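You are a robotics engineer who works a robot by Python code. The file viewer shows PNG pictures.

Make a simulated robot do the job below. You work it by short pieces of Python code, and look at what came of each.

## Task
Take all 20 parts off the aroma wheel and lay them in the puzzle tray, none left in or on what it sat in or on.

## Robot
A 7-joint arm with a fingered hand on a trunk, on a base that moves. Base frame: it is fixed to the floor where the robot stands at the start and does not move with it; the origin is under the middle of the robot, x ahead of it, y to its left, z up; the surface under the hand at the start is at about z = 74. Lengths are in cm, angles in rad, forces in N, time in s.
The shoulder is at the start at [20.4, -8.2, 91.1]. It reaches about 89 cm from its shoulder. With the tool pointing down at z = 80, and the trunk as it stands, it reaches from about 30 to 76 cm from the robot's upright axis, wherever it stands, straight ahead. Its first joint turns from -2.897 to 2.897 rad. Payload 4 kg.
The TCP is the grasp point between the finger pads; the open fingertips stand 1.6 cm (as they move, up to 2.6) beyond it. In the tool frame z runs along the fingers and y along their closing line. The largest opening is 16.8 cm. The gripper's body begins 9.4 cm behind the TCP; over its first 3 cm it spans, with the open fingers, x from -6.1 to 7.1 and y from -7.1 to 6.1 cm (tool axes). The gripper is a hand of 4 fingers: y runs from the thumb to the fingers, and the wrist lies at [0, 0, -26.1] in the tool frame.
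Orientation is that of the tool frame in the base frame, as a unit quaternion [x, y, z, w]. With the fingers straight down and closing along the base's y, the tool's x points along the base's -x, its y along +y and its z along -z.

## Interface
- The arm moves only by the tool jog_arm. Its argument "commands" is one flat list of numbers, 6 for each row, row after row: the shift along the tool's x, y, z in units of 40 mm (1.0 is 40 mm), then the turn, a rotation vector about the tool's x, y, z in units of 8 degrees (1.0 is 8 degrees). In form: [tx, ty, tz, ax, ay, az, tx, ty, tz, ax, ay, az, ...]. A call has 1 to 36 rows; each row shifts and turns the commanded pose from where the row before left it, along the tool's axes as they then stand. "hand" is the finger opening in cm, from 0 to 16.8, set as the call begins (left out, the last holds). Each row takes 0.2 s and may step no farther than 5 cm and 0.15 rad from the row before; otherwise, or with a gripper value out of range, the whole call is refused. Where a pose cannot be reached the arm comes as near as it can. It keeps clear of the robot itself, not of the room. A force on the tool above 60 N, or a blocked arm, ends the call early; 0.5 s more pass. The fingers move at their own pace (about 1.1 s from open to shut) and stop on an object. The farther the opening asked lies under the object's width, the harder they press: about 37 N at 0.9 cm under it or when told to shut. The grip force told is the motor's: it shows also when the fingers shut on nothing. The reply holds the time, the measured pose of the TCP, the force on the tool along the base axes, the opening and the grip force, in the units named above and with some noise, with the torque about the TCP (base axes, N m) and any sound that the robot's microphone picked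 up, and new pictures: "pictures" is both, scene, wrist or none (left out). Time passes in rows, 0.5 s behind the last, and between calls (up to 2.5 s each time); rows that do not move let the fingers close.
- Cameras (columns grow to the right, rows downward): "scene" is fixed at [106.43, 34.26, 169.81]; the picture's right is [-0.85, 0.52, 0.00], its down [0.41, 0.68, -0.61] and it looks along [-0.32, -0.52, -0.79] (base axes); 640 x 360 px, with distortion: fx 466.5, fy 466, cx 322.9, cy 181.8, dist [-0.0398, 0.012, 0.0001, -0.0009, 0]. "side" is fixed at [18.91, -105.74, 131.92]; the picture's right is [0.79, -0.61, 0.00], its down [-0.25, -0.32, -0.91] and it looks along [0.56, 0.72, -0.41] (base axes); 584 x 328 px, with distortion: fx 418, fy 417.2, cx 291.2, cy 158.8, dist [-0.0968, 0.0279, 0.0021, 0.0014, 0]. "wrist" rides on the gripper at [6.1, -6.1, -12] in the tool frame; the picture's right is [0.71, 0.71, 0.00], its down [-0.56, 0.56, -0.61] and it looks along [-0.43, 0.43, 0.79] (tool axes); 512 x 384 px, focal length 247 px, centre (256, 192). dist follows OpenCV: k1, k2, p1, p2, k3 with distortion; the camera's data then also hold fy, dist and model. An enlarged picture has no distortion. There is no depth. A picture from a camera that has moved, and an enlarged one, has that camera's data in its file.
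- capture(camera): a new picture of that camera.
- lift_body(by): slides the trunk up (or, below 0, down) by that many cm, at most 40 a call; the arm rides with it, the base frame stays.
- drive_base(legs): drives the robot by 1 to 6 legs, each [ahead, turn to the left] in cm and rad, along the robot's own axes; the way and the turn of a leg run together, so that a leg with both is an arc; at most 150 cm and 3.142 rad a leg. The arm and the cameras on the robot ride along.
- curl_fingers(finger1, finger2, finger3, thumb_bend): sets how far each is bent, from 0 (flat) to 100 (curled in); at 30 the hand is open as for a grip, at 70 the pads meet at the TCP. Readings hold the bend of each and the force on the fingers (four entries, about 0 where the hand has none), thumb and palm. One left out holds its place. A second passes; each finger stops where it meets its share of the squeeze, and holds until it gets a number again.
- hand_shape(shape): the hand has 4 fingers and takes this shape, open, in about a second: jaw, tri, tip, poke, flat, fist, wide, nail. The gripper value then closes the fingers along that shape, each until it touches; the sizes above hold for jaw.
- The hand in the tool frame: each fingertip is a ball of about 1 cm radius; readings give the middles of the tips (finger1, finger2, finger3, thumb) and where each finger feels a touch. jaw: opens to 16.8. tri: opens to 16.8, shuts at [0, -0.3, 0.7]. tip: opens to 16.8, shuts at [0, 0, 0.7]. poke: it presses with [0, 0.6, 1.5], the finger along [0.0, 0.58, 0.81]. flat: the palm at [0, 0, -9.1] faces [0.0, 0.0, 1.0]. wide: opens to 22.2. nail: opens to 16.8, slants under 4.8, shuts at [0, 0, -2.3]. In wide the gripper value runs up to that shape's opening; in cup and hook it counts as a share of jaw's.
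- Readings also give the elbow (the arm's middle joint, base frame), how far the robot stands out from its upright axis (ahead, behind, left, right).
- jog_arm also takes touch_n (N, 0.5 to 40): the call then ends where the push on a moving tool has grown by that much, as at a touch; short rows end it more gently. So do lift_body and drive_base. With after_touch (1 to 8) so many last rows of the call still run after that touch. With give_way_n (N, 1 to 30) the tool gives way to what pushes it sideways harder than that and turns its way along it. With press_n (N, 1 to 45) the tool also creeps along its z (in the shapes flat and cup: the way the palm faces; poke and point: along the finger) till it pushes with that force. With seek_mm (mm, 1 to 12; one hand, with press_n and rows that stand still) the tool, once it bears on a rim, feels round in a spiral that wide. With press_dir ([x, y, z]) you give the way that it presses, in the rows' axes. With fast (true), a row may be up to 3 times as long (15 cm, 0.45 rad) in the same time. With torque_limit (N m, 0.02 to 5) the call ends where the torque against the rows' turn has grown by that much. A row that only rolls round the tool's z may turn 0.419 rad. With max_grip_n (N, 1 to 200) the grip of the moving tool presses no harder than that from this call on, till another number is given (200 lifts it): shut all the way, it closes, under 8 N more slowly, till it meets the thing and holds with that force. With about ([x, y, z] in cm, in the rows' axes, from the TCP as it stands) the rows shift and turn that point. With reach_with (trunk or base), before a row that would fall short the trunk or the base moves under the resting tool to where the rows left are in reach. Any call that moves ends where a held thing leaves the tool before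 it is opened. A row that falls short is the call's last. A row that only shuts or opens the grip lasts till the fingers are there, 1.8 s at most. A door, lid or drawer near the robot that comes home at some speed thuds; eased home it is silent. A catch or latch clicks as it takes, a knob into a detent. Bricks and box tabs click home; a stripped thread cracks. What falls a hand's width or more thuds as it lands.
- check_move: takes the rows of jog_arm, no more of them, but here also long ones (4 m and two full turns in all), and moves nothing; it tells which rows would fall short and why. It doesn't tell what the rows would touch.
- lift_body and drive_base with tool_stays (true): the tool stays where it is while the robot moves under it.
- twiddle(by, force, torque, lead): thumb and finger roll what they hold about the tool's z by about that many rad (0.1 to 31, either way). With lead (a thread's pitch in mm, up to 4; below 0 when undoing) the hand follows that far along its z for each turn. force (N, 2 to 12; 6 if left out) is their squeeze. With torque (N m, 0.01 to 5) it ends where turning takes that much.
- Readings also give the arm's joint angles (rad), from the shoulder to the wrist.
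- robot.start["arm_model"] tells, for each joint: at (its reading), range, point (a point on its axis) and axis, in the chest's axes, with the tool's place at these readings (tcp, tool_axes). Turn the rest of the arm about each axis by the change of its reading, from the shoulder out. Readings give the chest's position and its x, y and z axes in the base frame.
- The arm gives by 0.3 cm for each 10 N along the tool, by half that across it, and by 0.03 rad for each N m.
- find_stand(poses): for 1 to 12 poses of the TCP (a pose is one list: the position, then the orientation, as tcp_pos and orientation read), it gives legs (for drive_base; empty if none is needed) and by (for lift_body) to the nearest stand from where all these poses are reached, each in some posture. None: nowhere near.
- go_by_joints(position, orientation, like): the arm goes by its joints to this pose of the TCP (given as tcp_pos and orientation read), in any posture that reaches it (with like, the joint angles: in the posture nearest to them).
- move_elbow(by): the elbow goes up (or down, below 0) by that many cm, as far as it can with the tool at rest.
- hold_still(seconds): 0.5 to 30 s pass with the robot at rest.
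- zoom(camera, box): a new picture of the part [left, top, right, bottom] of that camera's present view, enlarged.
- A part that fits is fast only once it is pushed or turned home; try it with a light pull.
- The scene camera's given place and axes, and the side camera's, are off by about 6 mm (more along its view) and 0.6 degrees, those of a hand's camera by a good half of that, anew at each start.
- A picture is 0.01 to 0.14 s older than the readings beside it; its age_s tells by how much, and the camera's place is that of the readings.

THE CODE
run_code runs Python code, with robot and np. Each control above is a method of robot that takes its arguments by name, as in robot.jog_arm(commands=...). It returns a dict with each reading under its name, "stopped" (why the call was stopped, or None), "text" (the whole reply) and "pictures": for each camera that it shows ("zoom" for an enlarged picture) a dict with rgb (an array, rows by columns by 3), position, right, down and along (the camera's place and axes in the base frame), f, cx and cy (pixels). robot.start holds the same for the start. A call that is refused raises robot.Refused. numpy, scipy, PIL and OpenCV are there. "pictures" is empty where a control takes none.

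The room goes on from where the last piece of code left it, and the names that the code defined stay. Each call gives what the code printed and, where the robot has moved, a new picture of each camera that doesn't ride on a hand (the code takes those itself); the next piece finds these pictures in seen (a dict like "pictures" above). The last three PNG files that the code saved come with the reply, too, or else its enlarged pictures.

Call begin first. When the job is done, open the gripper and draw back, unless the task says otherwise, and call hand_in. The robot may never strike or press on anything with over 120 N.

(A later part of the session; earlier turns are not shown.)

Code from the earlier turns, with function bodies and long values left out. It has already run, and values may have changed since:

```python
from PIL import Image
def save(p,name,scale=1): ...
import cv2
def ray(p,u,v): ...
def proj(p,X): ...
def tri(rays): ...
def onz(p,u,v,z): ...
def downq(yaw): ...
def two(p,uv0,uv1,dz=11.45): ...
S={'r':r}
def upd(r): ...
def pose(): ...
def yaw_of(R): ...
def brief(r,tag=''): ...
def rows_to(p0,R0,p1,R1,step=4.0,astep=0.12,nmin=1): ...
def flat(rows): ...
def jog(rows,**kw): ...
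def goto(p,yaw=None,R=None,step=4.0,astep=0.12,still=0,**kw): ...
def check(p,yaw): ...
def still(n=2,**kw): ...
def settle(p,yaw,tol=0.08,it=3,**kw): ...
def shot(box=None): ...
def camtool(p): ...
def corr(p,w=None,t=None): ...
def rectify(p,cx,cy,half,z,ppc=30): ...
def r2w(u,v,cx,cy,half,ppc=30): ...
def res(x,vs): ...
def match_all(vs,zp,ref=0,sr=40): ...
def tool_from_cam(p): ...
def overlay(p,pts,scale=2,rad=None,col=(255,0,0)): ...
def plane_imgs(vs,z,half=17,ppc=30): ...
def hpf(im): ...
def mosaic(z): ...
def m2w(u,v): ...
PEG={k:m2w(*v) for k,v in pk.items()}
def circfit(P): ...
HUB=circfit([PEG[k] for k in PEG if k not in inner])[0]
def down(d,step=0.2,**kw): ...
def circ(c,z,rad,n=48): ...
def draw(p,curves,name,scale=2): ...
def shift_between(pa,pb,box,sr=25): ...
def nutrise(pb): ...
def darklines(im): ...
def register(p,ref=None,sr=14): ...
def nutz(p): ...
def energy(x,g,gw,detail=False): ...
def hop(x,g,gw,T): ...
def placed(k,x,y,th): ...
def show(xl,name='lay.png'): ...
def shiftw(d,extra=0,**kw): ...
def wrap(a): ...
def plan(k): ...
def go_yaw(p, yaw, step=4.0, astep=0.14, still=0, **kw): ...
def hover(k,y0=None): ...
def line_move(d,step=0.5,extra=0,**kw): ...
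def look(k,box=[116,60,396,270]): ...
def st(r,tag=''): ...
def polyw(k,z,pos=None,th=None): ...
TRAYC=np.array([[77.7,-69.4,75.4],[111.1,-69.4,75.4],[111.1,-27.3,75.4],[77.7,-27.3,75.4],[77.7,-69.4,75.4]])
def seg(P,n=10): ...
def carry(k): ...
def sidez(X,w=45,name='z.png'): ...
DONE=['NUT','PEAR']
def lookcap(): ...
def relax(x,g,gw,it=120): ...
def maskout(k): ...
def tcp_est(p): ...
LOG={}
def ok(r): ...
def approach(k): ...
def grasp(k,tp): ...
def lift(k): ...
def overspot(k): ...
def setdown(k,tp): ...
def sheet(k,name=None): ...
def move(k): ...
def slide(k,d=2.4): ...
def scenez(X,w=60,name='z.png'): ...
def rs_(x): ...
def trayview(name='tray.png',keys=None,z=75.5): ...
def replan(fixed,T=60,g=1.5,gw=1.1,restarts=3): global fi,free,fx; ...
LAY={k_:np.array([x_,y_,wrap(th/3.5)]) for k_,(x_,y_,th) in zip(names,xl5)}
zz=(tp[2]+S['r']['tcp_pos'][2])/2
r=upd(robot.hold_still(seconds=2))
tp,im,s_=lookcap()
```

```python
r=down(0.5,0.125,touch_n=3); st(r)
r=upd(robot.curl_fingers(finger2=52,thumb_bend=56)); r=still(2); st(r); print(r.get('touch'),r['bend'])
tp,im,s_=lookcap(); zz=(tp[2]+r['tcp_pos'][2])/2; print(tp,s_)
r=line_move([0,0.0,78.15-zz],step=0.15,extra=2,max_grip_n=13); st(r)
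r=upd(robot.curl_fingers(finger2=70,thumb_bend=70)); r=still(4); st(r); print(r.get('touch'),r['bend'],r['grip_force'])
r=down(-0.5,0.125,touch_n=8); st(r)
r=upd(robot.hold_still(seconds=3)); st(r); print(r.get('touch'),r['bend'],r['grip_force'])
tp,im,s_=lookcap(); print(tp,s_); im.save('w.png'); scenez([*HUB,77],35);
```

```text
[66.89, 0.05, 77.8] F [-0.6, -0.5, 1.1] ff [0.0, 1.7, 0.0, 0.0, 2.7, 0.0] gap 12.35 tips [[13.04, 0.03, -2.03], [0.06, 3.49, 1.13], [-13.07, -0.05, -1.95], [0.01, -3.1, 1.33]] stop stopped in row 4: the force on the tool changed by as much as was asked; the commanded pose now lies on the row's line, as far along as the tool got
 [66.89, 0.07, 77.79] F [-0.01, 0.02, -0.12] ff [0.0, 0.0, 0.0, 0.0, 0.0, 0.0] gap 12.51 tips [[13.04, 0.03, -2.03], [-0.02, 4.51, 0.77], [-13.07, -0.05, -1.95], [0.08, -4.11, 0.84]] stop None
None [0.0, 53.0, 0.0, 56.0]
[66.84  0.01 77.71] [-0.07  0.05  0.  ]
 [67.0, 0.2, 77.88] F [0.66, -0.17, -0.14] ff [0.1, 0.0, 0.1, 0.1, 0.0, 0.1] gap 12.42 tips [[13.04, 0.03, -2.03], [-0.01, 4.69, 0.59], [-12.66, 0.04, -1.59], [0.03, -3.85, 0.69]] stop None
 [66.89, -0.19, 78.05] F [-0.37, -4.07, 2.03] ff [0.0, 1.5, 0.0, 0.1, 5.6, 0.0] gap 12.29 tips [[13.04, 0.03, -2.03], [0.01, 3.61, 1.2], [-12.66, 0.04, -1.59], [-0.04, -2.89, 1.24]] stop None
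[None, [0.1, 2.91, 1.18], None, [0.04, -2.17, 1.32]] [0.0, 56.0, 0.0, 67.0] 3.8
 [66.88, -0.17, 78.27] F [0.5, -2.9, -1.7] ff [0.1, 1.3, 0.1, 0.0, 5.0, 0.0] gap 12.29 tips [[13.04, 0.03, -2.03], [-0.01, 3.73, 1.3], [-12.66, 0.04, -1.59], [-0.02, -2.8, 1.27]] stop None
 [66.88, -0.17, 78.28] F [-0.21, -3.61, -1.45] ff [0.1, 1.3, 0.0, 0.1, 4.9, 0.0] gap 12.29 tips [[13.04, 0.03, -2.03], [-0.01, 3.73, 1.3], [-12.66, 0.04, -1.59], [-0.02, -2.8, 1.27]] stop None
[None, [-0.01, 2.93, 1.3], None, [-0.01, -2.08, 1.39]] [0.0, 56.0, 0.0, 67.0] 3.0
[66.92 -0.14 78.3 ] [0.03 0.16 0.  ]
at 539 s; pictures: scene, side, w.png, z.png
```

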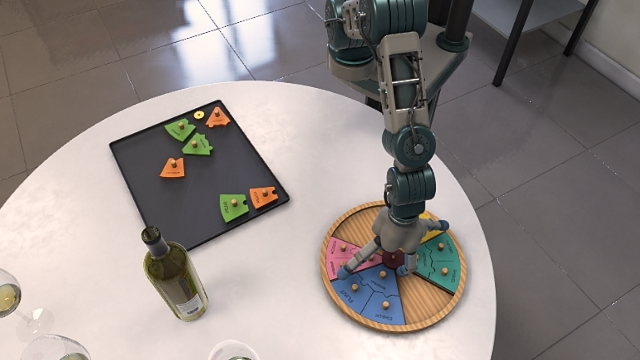

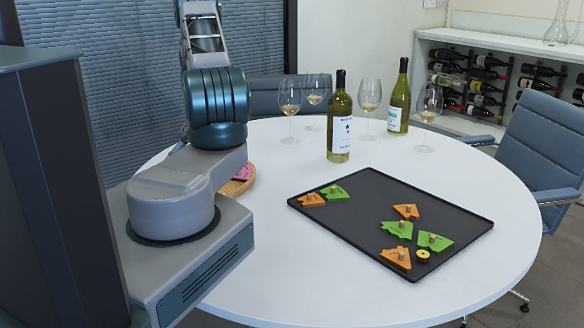

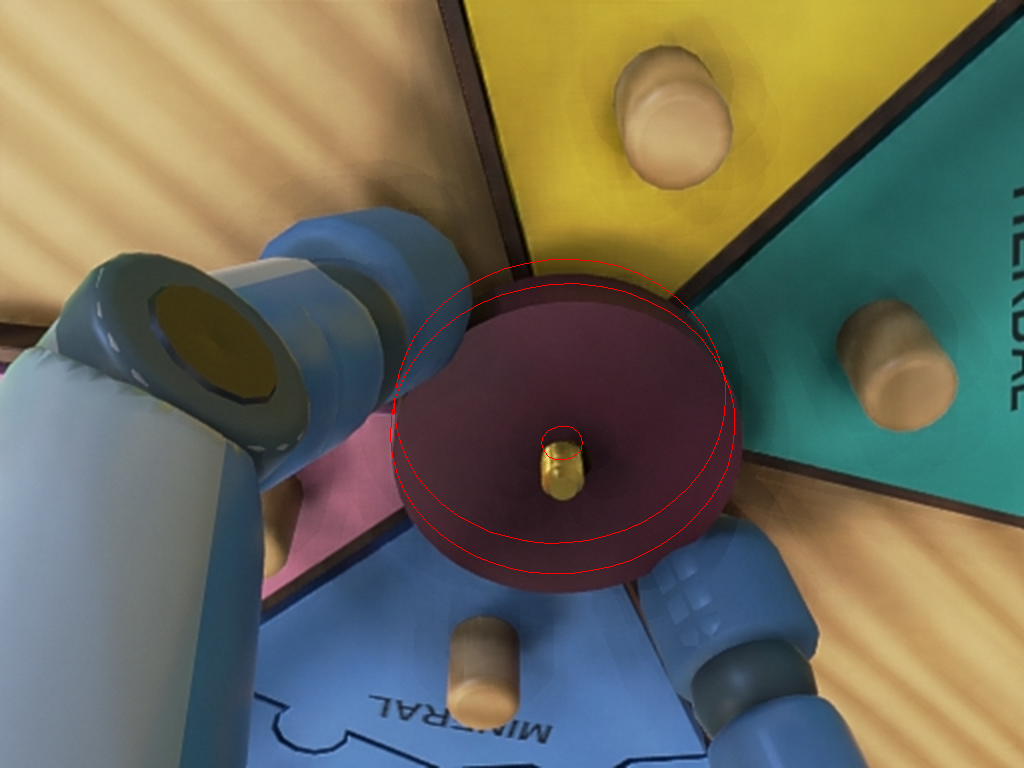

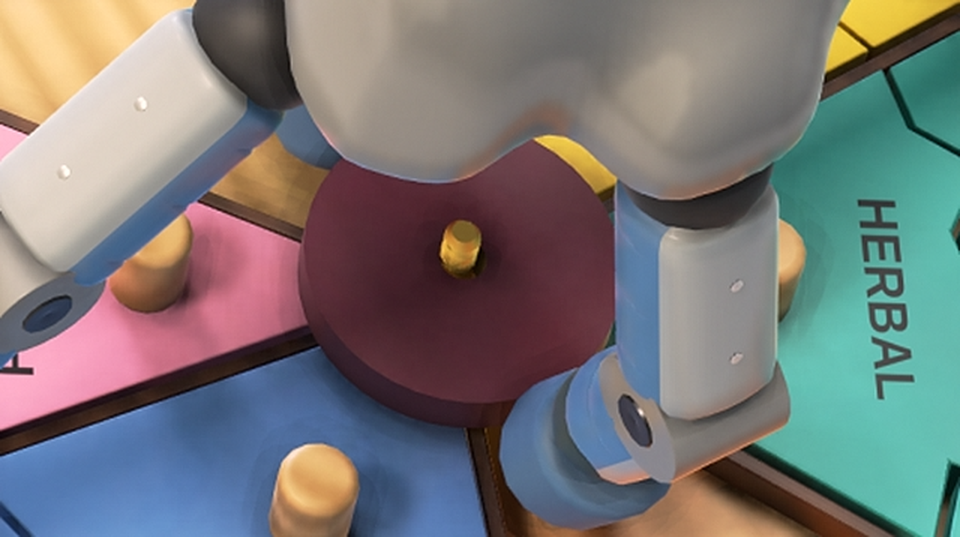

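```python
r=down(0.4,0.13,touch_n=3); st(r)
r=still(4,hand=6.0,max_grip_n=5); st(r); print(r['bend'],r['shape'])
r=ok(line_move([0,0,0.8],step=0.4,extra=1))
tp,im,s_=lookcap(); zz=(tp[2]+r['tcp_pos'][2])/2; print(tp,s_)
r=line_move([*(HUB-tp[:2])*0.8,77.6-zz],step=0.2,touch_n=3); st(r)
tp,im,s_=lookcap(); print(tp,s_); im.save('w0.png')
r=still(1,hand=0,max_grip_n=5); r=still(4); st(r); print(r.get('touch'),r['bend'],r['grip_force'])
tp,im,s_=lookcap(); print(tp,s_); im.save('w.png'); scenez([*HUB,77],80);
```

```text
[66.87, -0.11, 78.21] F [-0.1, -4.2, 1.6] ff [0.1, 1.4, 0.1, 0.0, 5.5, 0.1] gap 12.29 tips [[13.04, 0.03, -2.03], [-0.01, 3.73, 1.3], [-12.66, 0.04, -1.59], [-0.02, -2.8, 1.27]] stop None
 [66.92, 0.0, 78.19] F [-0.13, -0.89, 0.34] ff [0.1, 0.0, 0.0, 0.0, 0.0, 0.0] gap 6.06 tips [[12.5, 0.03, -1.27], [0.03, 4.02, 0.65], [-12.39, -0.04, -1.35], [-0.02, -3.99, 0.7]] stop None
[5.0, 56.0, 5.0, 55.0] tip
[66.8  -0.   78.92] [ 0.1  -0.03  0.  ]
 [66.73, 0.13, 77.61] F [0.6, 0.5, 0.8] ff [0.1, 0.0, 0.0, 0.1, 0.0, 0.0] gap 6.06 tips [[12.5, 0.03, -1.27], [0.03, 4.02, 0.65], [-12.39, -0.04, -1.35], [-0.02, -3.99, 0.7]] stop None
[66.75  0.15 77.61] [-0.02  0.02  0.  ]
 [66.77, 0.08, 77.62] F [-0.05, -0.12, 0.14] ff [0.0, 4.8, 0.1, 0.0, 4.8, 0.0] gap 4.68 tips [[10.23, -0.06, 0.22], [-0.02, 3.34, 0.7], [-10.52, 0.0, 0.12], [0.01, -3.23, 0.7]] stop None
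[None, [-0.07, 2.49, 0.69], None, [-0.01, -2.51, 0.62]] [23.0, 59.0, 21.0, 59.0] 5.0
[66.77  0.12 77.62] [-0.03  0.03  0.  ]
at 547 s; pictures: scene, side, w0.png, w.png, z.png
```

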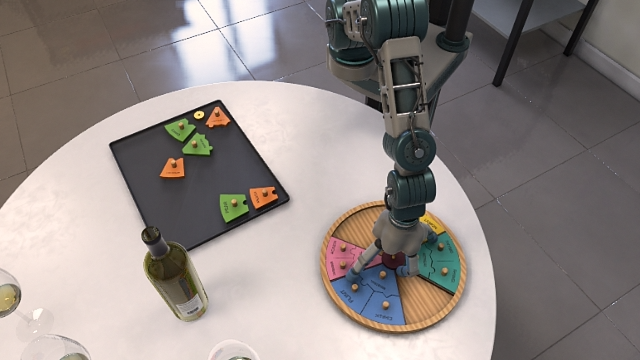

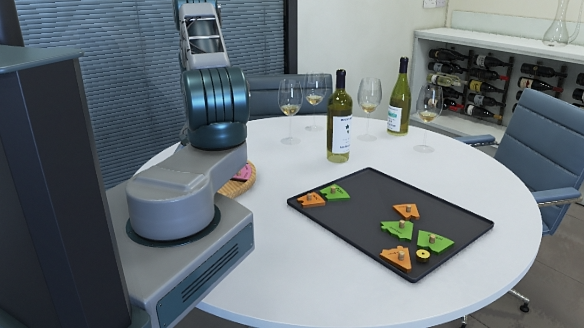

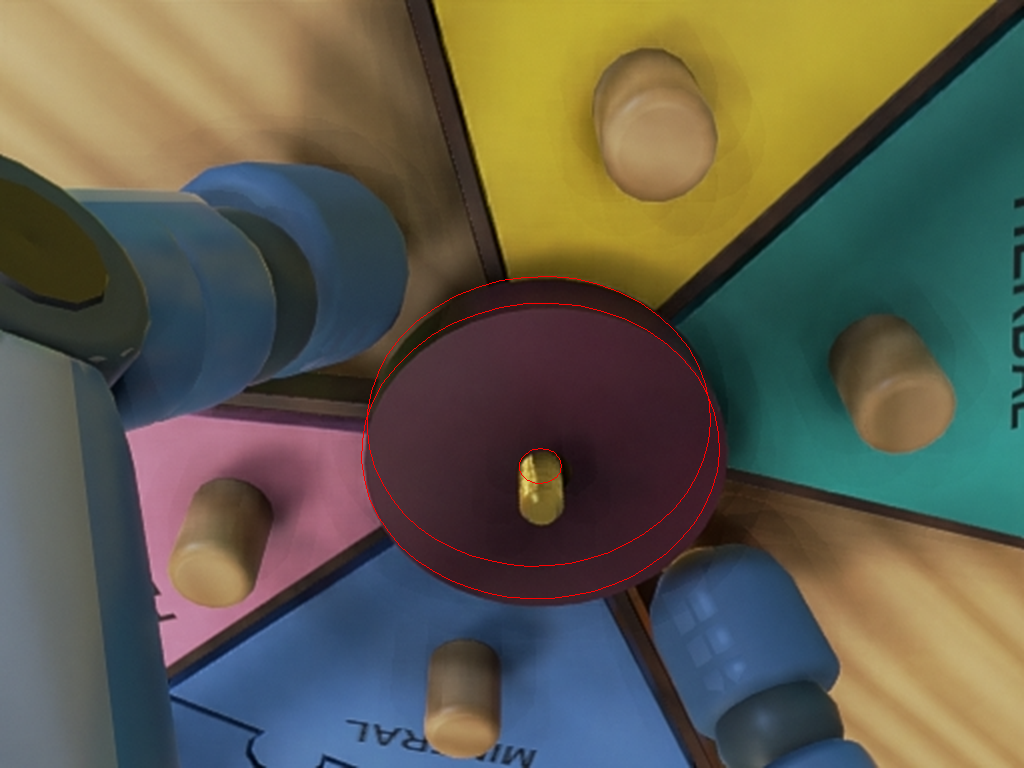

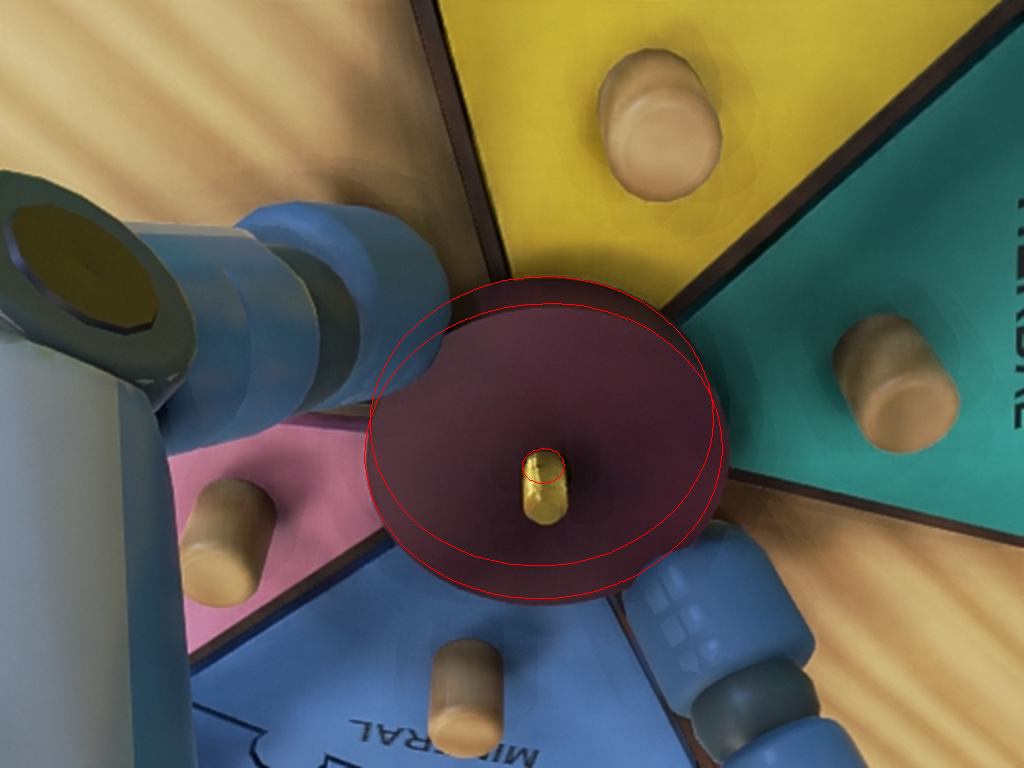

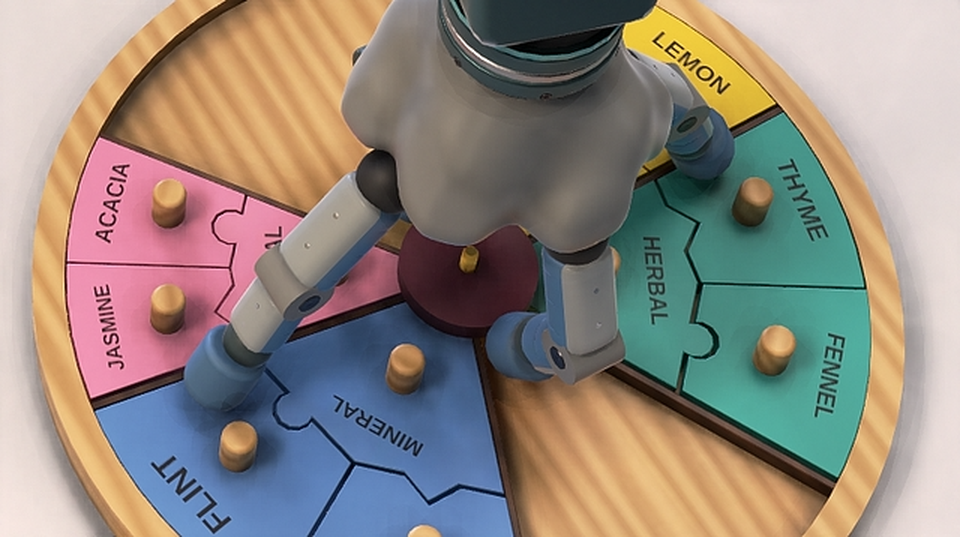

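```python
r=down(-2.8,0.15,touch_n=5); st(r); print(r.get('touch')); assert not r['stopped']
r=ok(down(-5,1.25)); st(r)
save(shot([96,0,416,240]),'w0.png',2)
t=LAY['CAP'][:2]
ok(go_yaw([80,-28,85.5],0.5,step=2.5)); r=ok(go_yaw([*t,84],0.785,step=2.5)); st(r)
r=ok(go_yaw([*t,79.0],0.785,step=1.5,still=2)); st(r); print(r.get('touch'))
p=shot([96,40,416,280]); tp,tR=tool_from_cam(p); print(tp)
draw(p,[circ(tp,tp[2]-0.37,2.55),seg(TRAYC),polyw('PEAR',75.5)],'w.png'); scenez([*t,78],75);
```

```text
[66.74, 0.09, 80.45] F [0.5, 0.5, 0.2] ff [0.0, 4.7, 0.0, 0.0, 4.8, 0.1] gap 4.65 tips [[10.23, -0.06, 0.22], [-0.02, 3.34, 0.7], [-10.2, 0.03, 0.16], [0.01, -3.23, 0.7]] stop None
[None, [-0.02, 2.61, 0.67], None, [0.0, -2.52, 0.54]]
 [66.88, 0.13, 85.49] F [0.0, 0.2, -1.2] ff [0.0, 4.7, 0.0, 0.0, 4.7, 0.0] gap 4.57 tips [[10.23, -0.06, 0.22], [-0.02, 3.34, 0.7], [-10.2, 0.03, 0.16], [-0.08, -3.18, 0.73]] stop None
 [98.36, -33.14, 83.8] F [0.2, -0.5, -0.1] ff [0.0, 4.7, 0.1, 0.0, 4.6, 0.0] gap 4.57 tips [[10.23, -0.06, 0.22], [-0.02, 3.34, 0.7], [-10.2, 0.03, 0.16], [-0.08, -3.18, 0.73]] stop None
 [98.71, -32.81, 79.41] F [-0.3, 0.33, -0.27] ff [0.0, 4.8, 0.0, 0.0, 4.6, 0.0] gap 4.57 tips [[10.23, -0.06, 0.22], [-0.02, 3.34, 0.7], [-10.2, 0.03, 0.16], [-0.08, -3.18, 0.73]] stop None
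[None, [-0.02, 2.5, 0.73], None, [-0.03, -2.53, 0.66]]
[ 98.69 -32.91  79.34]
at 559 s; pictures: scene, side, w0.png, w.png, z.png
```

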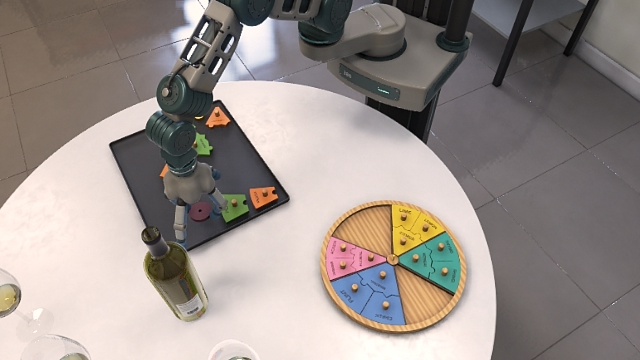

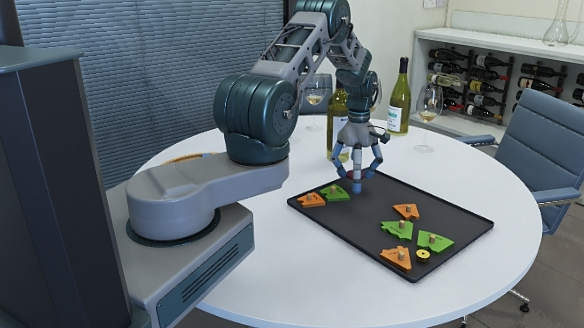

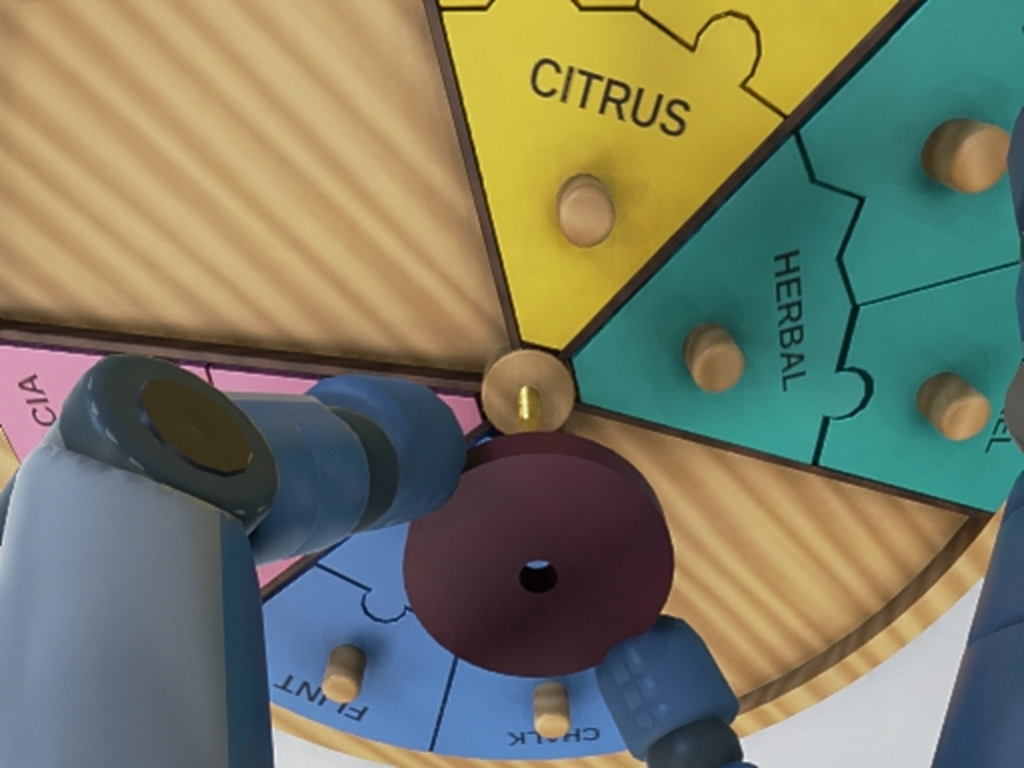

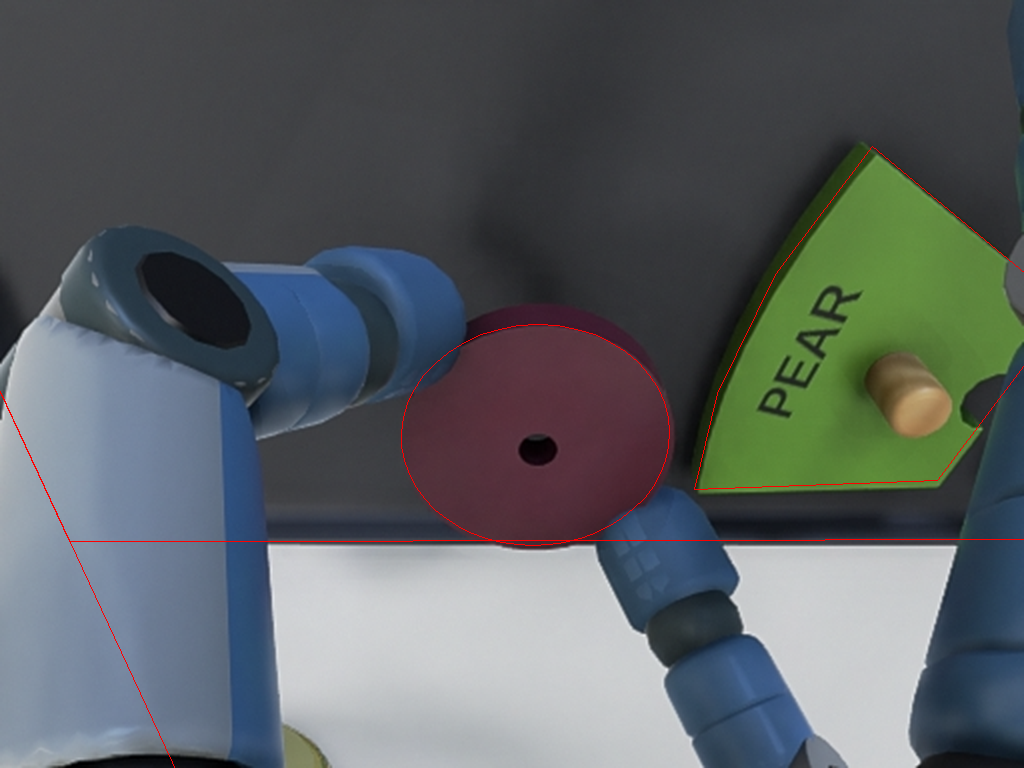

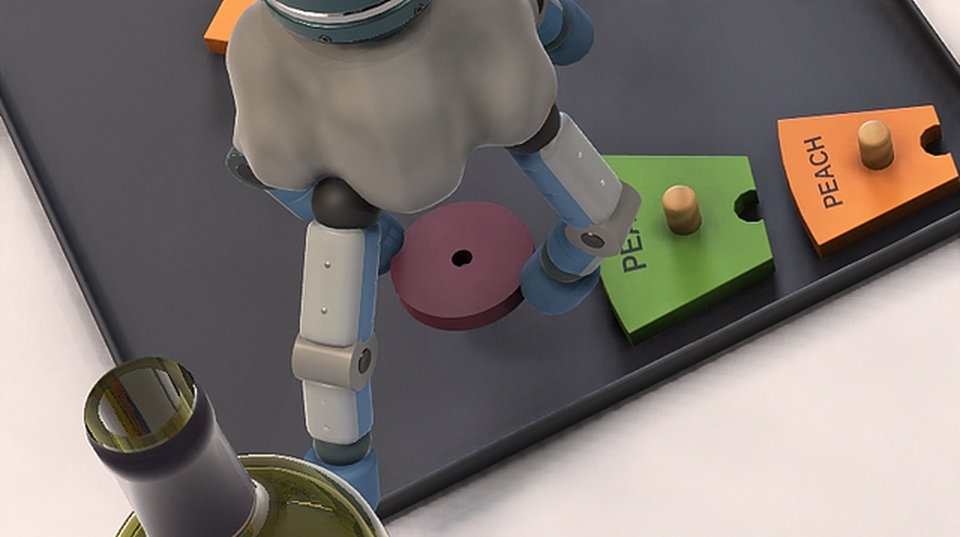

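```python
r=line_move([0,0,77.0-tp[2]],step=0.3,touch_n=3); st(r); assert not r['stopped']
r=down(1.4,0.12,touch_n=2.5); st(r); print(r.get('touch'))
assert r['tcp_pos'][2]<76.35
r=ok(still(3,hand=5.6)); st(r)
ok(down(-3,0.6)); ok(down(-7,2.5)); DONE.append('CAP')
r=ok(go_yaw([80,-28,88],0.4)); r=ok(go_yaw([68,-12,88],0.0))
r=upd(robot.hand_shape(shape='jaw')); r=still(1,hand=2.6,max_grip_n=7)
tim=trayview(); sidez([98.6,-33,75.5],50);
```

```text
[98.76, -32.91, 76.91] F [-0.5, -0.4, -0.2] ff [0.1, 4.7, 0.0, 0.1, 4.7, 0.0] gap 4.57 tips [[10.23, -0.06, 0.22], [-0.02, 3.34, 0.7], [-10.2, 0.03, 0.16], [-0.08, -3.18, 0.73]] stop None
 [98.81, -32.92, 76.3] F [0.8, -0.4, -0.6] ff [0.0, 5.0, 0.1, 0.0, 5.5, 0.0] gap 4.57 tips [[10.23, -0.06, 0.22], [-0.02, 3.34, 0.7], [-10.2, 0.03, 0.16], [-0.08, -3.18, 0.73]] stop stopped in row 9: the force on the tool changed by as much as was asked; the commanded pose now lies on the row's line, as far along as the tool got
[None, [0.02, 2.69, 0.7], None, [0.04, -2.52, 0.78]]
 [98.81, -32.91, 76.31] F [0.04, -0.12, 0.65] ff [0.0, 0.3, 0.0, 0.1, 0.3, 0.0] gap 5.56 tips [[10.23, -0.06, 0.22], [-0.01, 3.85, 0.69], [-10.2, 0.03, 0.16], [0.1, -3.73, 0.63]] stop None
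at 574 s; pictures: scene, side, tray.png, z.png
```

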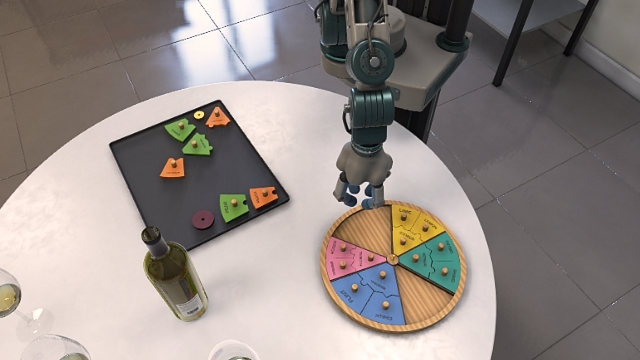

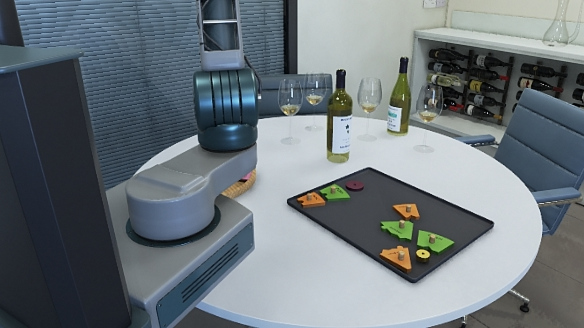

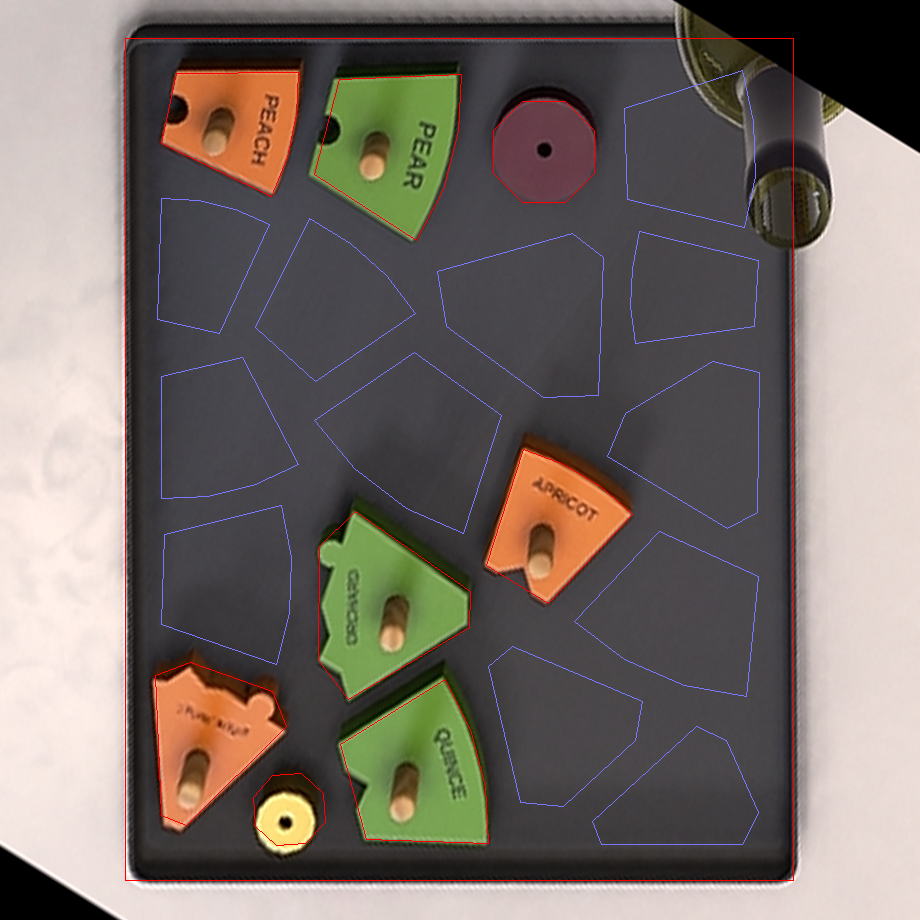

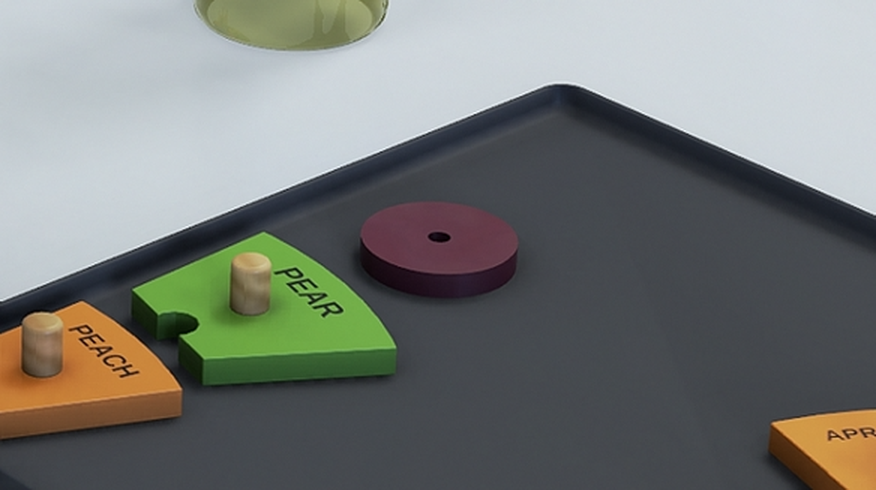

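```python
def traycheck(name=None):
    im=trayview(name); hsv=cv2.cvtColor(im,cv2.COLOR_RGB2HSV)
    col=((hsv[...,1]>70)&(hsv[...,2]>85))
    f=lambda P:np.round(np.c_[(P[:,0]-94.4+23)*20,(-48.4+23-P[:,1])*20]).astype(np.int32)
    valid=np.zeros((920,920),np.uint8); cv2.fillPoly(valid,[f(TRAYC)],1); valid=cv2.erode(valid,np.ones((15,15))); valid[:140,665:]=0; valid[:260,735:]=0
    allm=np.zeros((920,920),np.uint8); bad=[]
    for k_ in DONE:
        m=np.zeros((920,920),np.uint8); cv2.fillPoly(m,[f(polyw(k_,0))],1); allm|=cv2.dilate(m,np.ones((37,37)))
        e=(cv2.erode(m,np.ones((13,13)))>0)&(valid>0); fr=col[e].mean()
        if fr<(0.45 if k_ in('NUT','CAP') else 0.78): bad.append((k_,round(fr,2)))
    stray=(col&(valid>0)&(allm==0)).sum()/400
    print('  tray check: off-spot',bad,'stray cm2',round(stray,2))
    return not bad and stray<0.4
def move(k):
    try:
        tp=approach(k); assert traycheck('tray.png')
        grasp(k,tp); lift(k); tp=overspot(k); setdown(k,tp)
    finally: sheet(k)
for k_ in PEG:
    if k_ not in DONE: print(k_,np.round(plan(k_),2),LAY[k_])
move('THYME'); move('FENNEL')
```

```text
FENNEL [-0.09 -2.4 ] [ 82.39 -54.62  -2.31]
THYME [ 0.46 -2.33] [105.57 -32.9   -2.8 ]
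HERBAL [-1.38 -1.85] [106.82 -48.37  -0.47]
LEMON [-2.15 -0.55] [ 82.07 -46.49   1.61]
LIME [-0.09 -3.08] [ 87.39 -40.99  -3.  ]
CITRUS [-1.9  -0.08] [ 98.69 -60.84   1.83]
ACACIA [-0.01 -2.4 ] [106.56 -39.87  -2.39]
JASMINE [-1.19  0.55] [ 81.36 -39.12   1.74]
FLORAL [-1.39 -0.41] [104.39 -65.82   0.97]
FLINT [-0.67 -2.78] [105.49 -55.78  -2.11]
CHALK [-0.01 -3.  ] [ 92.59 -47.09  -2.99]
MINERAL [ 1.24 -1.45] [ 98.57 -40.52  -2.69]
THYME hover err [0.01 0.06] reg [-0.01  0.12  0.  ]
  tray check: off-spot [] stray cm2 0.0
  low err [0.11 0.08] z 78.08 78.16 reg [0.06 0.13 0.  ] None
  grip gap 0.71 F [-0.03, -0.35, 0.0] ff [5.5, 6.0, 4.6, 0.0, 7.1, 0.1]
  over spot err [0.19 0.04] z 79.1 yaw err 0.006 q7 0.962
  down z [105.69, -32.79, 77.24] F [-0.7, -0.6, 0.9] True
  registration refused [0.24 0.34 0.  ]
FENNEL hover err [-0.07 -0.06] reg None
  tray check: off-spot [] stray cm2 0.0
  low err [0.2  0.18] z 78.04 78.11 reg [0.29 0.12 0.  ] None
  grip gap 0.78 F [-0.09, 0.08, 0.18] ff [5.9, 6.4, 5.6, 0.0, 7.7, 0.0]
  over spot err [ 0.1  -0.11] z 78.86 yaw err 0.001 q7 0.628
  down z [82.38, -54.67, 77.09] F [-0.3, -0.3, 1.2] True
at 626 s; pictures: scene, side, THYME.png, tray.png, FENNEL.png
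```

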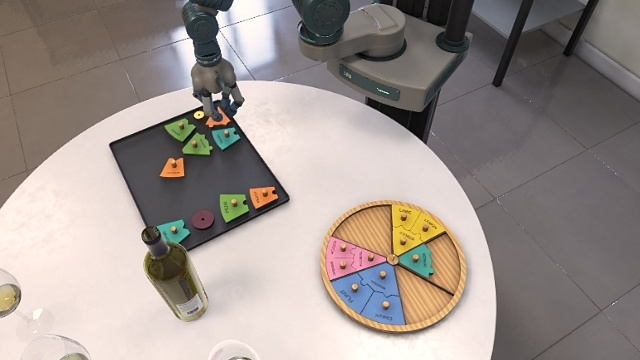

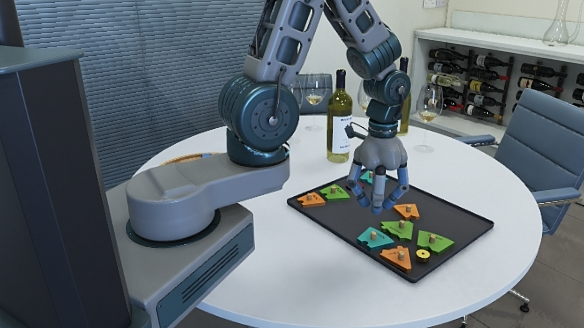

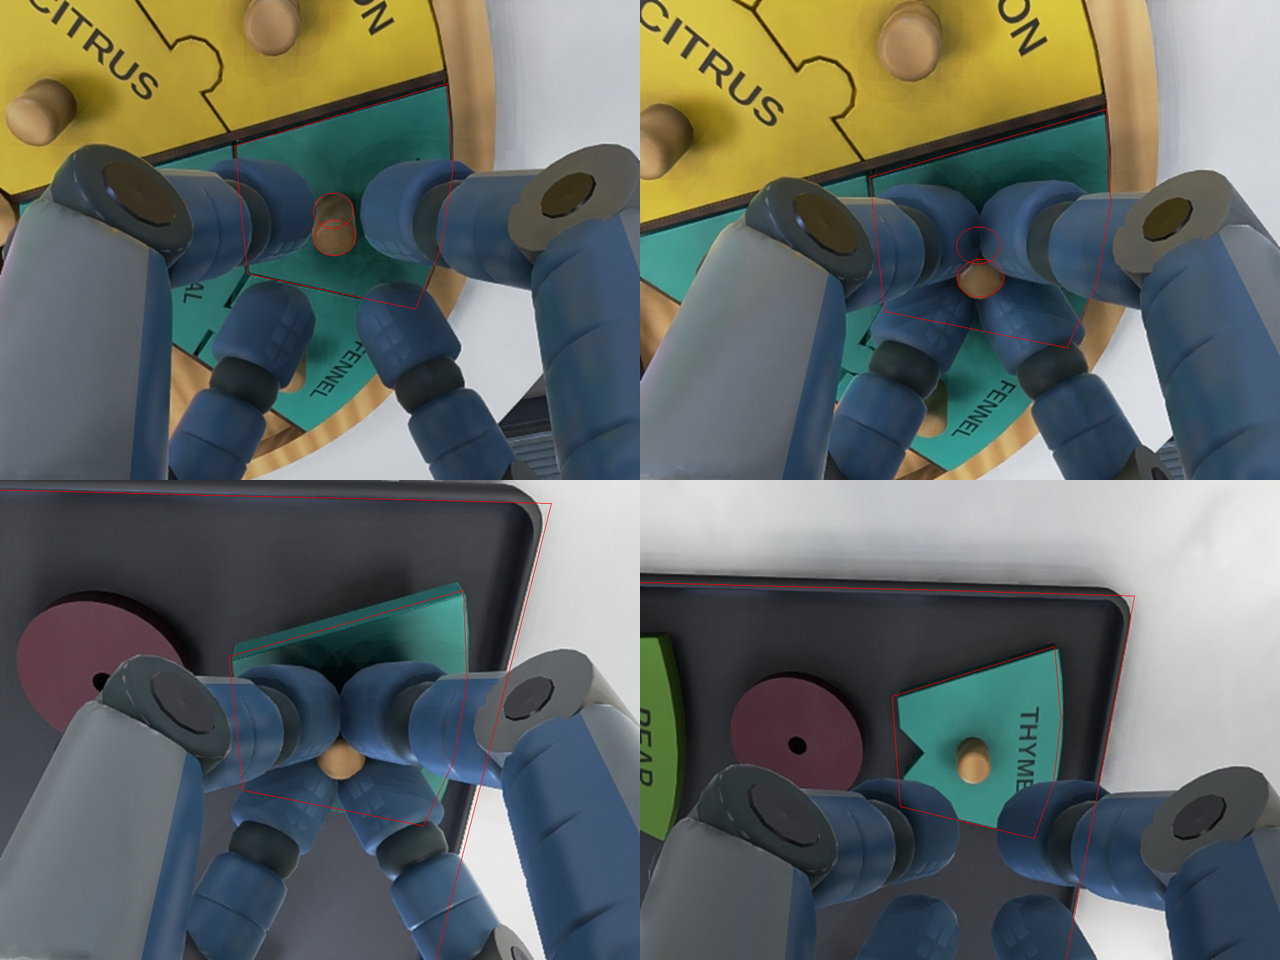

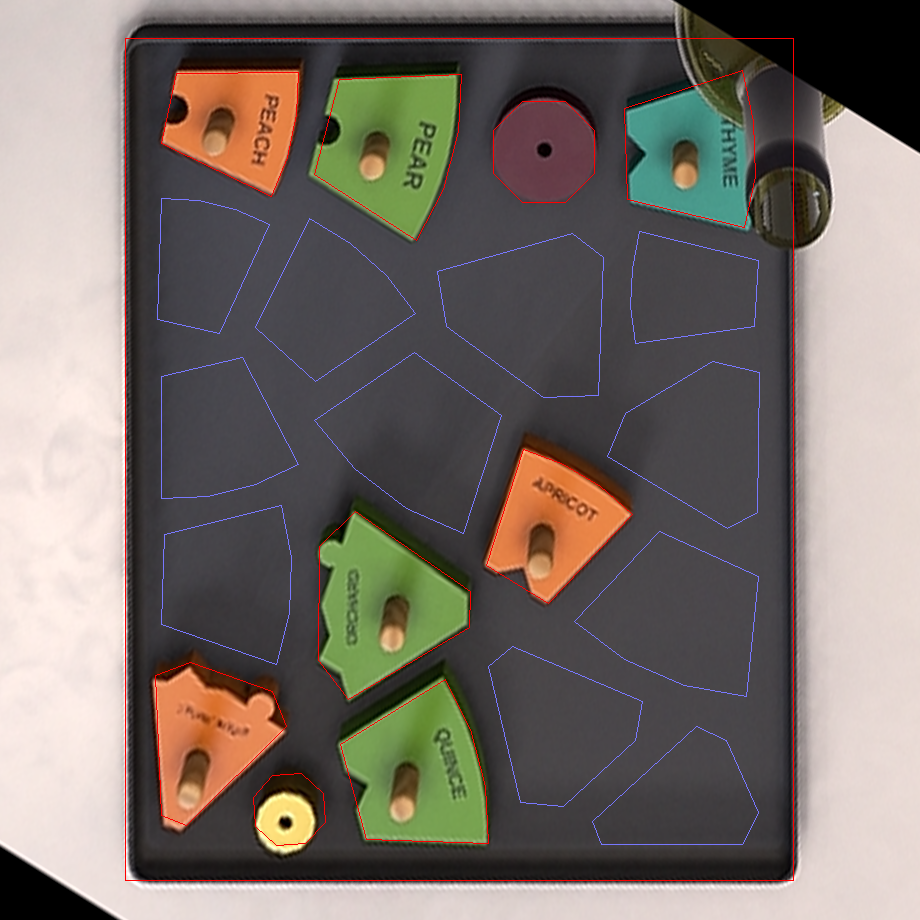

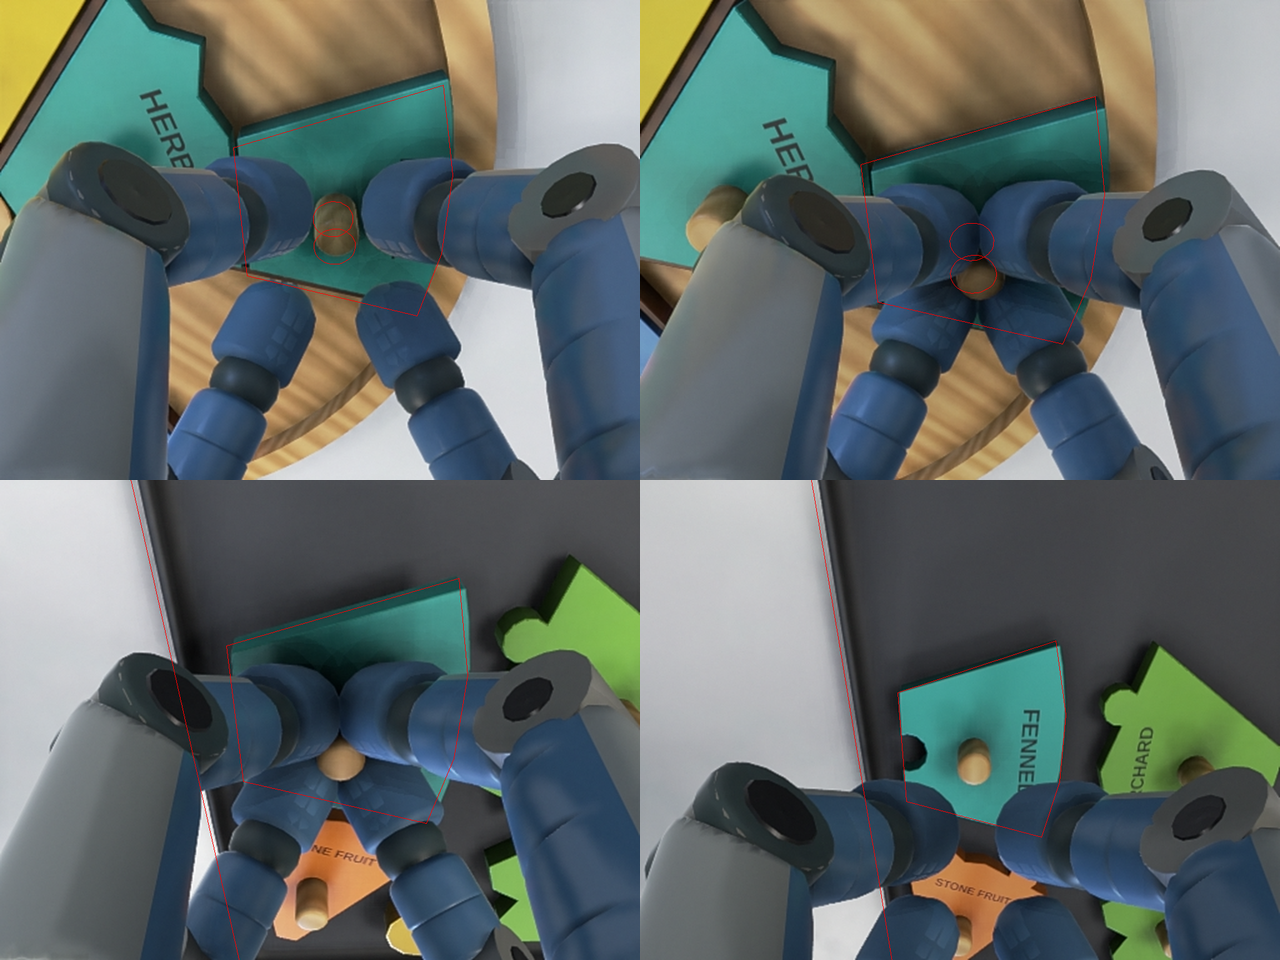

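```python
def tcp_est(p):
    q,s_=register(p); tp,tR=tool_from_cam(p); rd=np.array(S['r']['tcp_pos'])
    sh=(rd-tp)/2
    if s_ is not None and np.linalg.norm(s_)<0.25: sh[:2]=0.4*sh[:2]+0.6*s_[:2]
    q=corr(p); q.pop('reading',None); q['position']=q['position']+sh
    return tp+sh,tR,q,s_
def move(k):
    try:
        tp=approach(k); assert traycheck('tray.png')
        grasp(k,tp); lift(k); tp=overspot(k); setdown(k,tp)
    finally: sheet(k)
def strip(keys,name='strip.png'):
    M=Image.new('RGB',(480*4,360*len(keys)))
    for i,k_ in enumerate(keys):
        for j,im in enumerate(LOG[k_][-4:]): M.paste(im.resize((480,360),Image.LANCZOS),(480*j,360*i))
    M.save(name)
def batch(keys,name):
    did=[]
    try:
        for k_ in keys:
            did.append(k_); tp=approach(k_); assert traycheck('tray.png')
            grasp(k_,tp); lift(k_); tp=overspot(k_); setdown(k_,tp)
    finally: strip([k_ for k_ in did if k_ in LOG],name)
batch(['HERBAL','LEMON','LIME'],'s1.png')
```

```text
HERBAL hover err [-0.03 -0.36] reg [ 0.15 -0.01  0.  ]
  tray check: off-spot [] stray cm2 0.0
  low err [-0.05  0.04] z 78.19 78.12 reg [ 0.03 -0.02  0.  ] None
  grip gap 1.01 F [0.22, 0.01, 0.0] ff [6.9, 6.9, 7.2, 0.0, 4.7, 0.0]
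  over spot err [ 0.12 -0.12] z 78.71 yaw err -0.001 q7 0.253
  down z [106.76, -48.44, 77.22] F [-0.4, 0.0, 1.3] True
LEMON hover err [-0.08  0.31] reg [0.06 0.18 0.  ]
  tray check: off-spot [] stray cm2 0.0
  low err [0.02 0.12] z 78.33 78.33 reg [0.1  0.15 0.  ] None
  grip gap 0.91 F [-0.09, -0.23, -0.24] ff [4.4, 4.1, 5.4, 0.0, 4.4, 0.1]
  over spot err [-0.38 -0.18] z 78.66 yaw err 0.004 q7 -0.895
  down z [82.09, -46.38, 77.47] F [-0.4, 0.3, 0.7] True
LIME hover err [-0.05 -0.06] reg [-0.12  0.07  0.  ]
  tray check: off-spot [] stray cm2 0.0
  low err [ 0.01 -0.  ] z 78.22 78.31 reg [-0.01  0.07  0.  ] None
  grip gap 0.7 F [-0.04, -0.11, -0.42] ff [7.4, 5.5, 7.5, 0.0, 7.4, 0.0]
  over spot err [-0.14  0.16] z 79.05 yaw err -0.003 q7 1.552
  down z [87.39, -40.98, 77.41] F [0.2, 1.3, 1.3] True
at 706 s; pictures: scene, side, tray.png, s1.png
```

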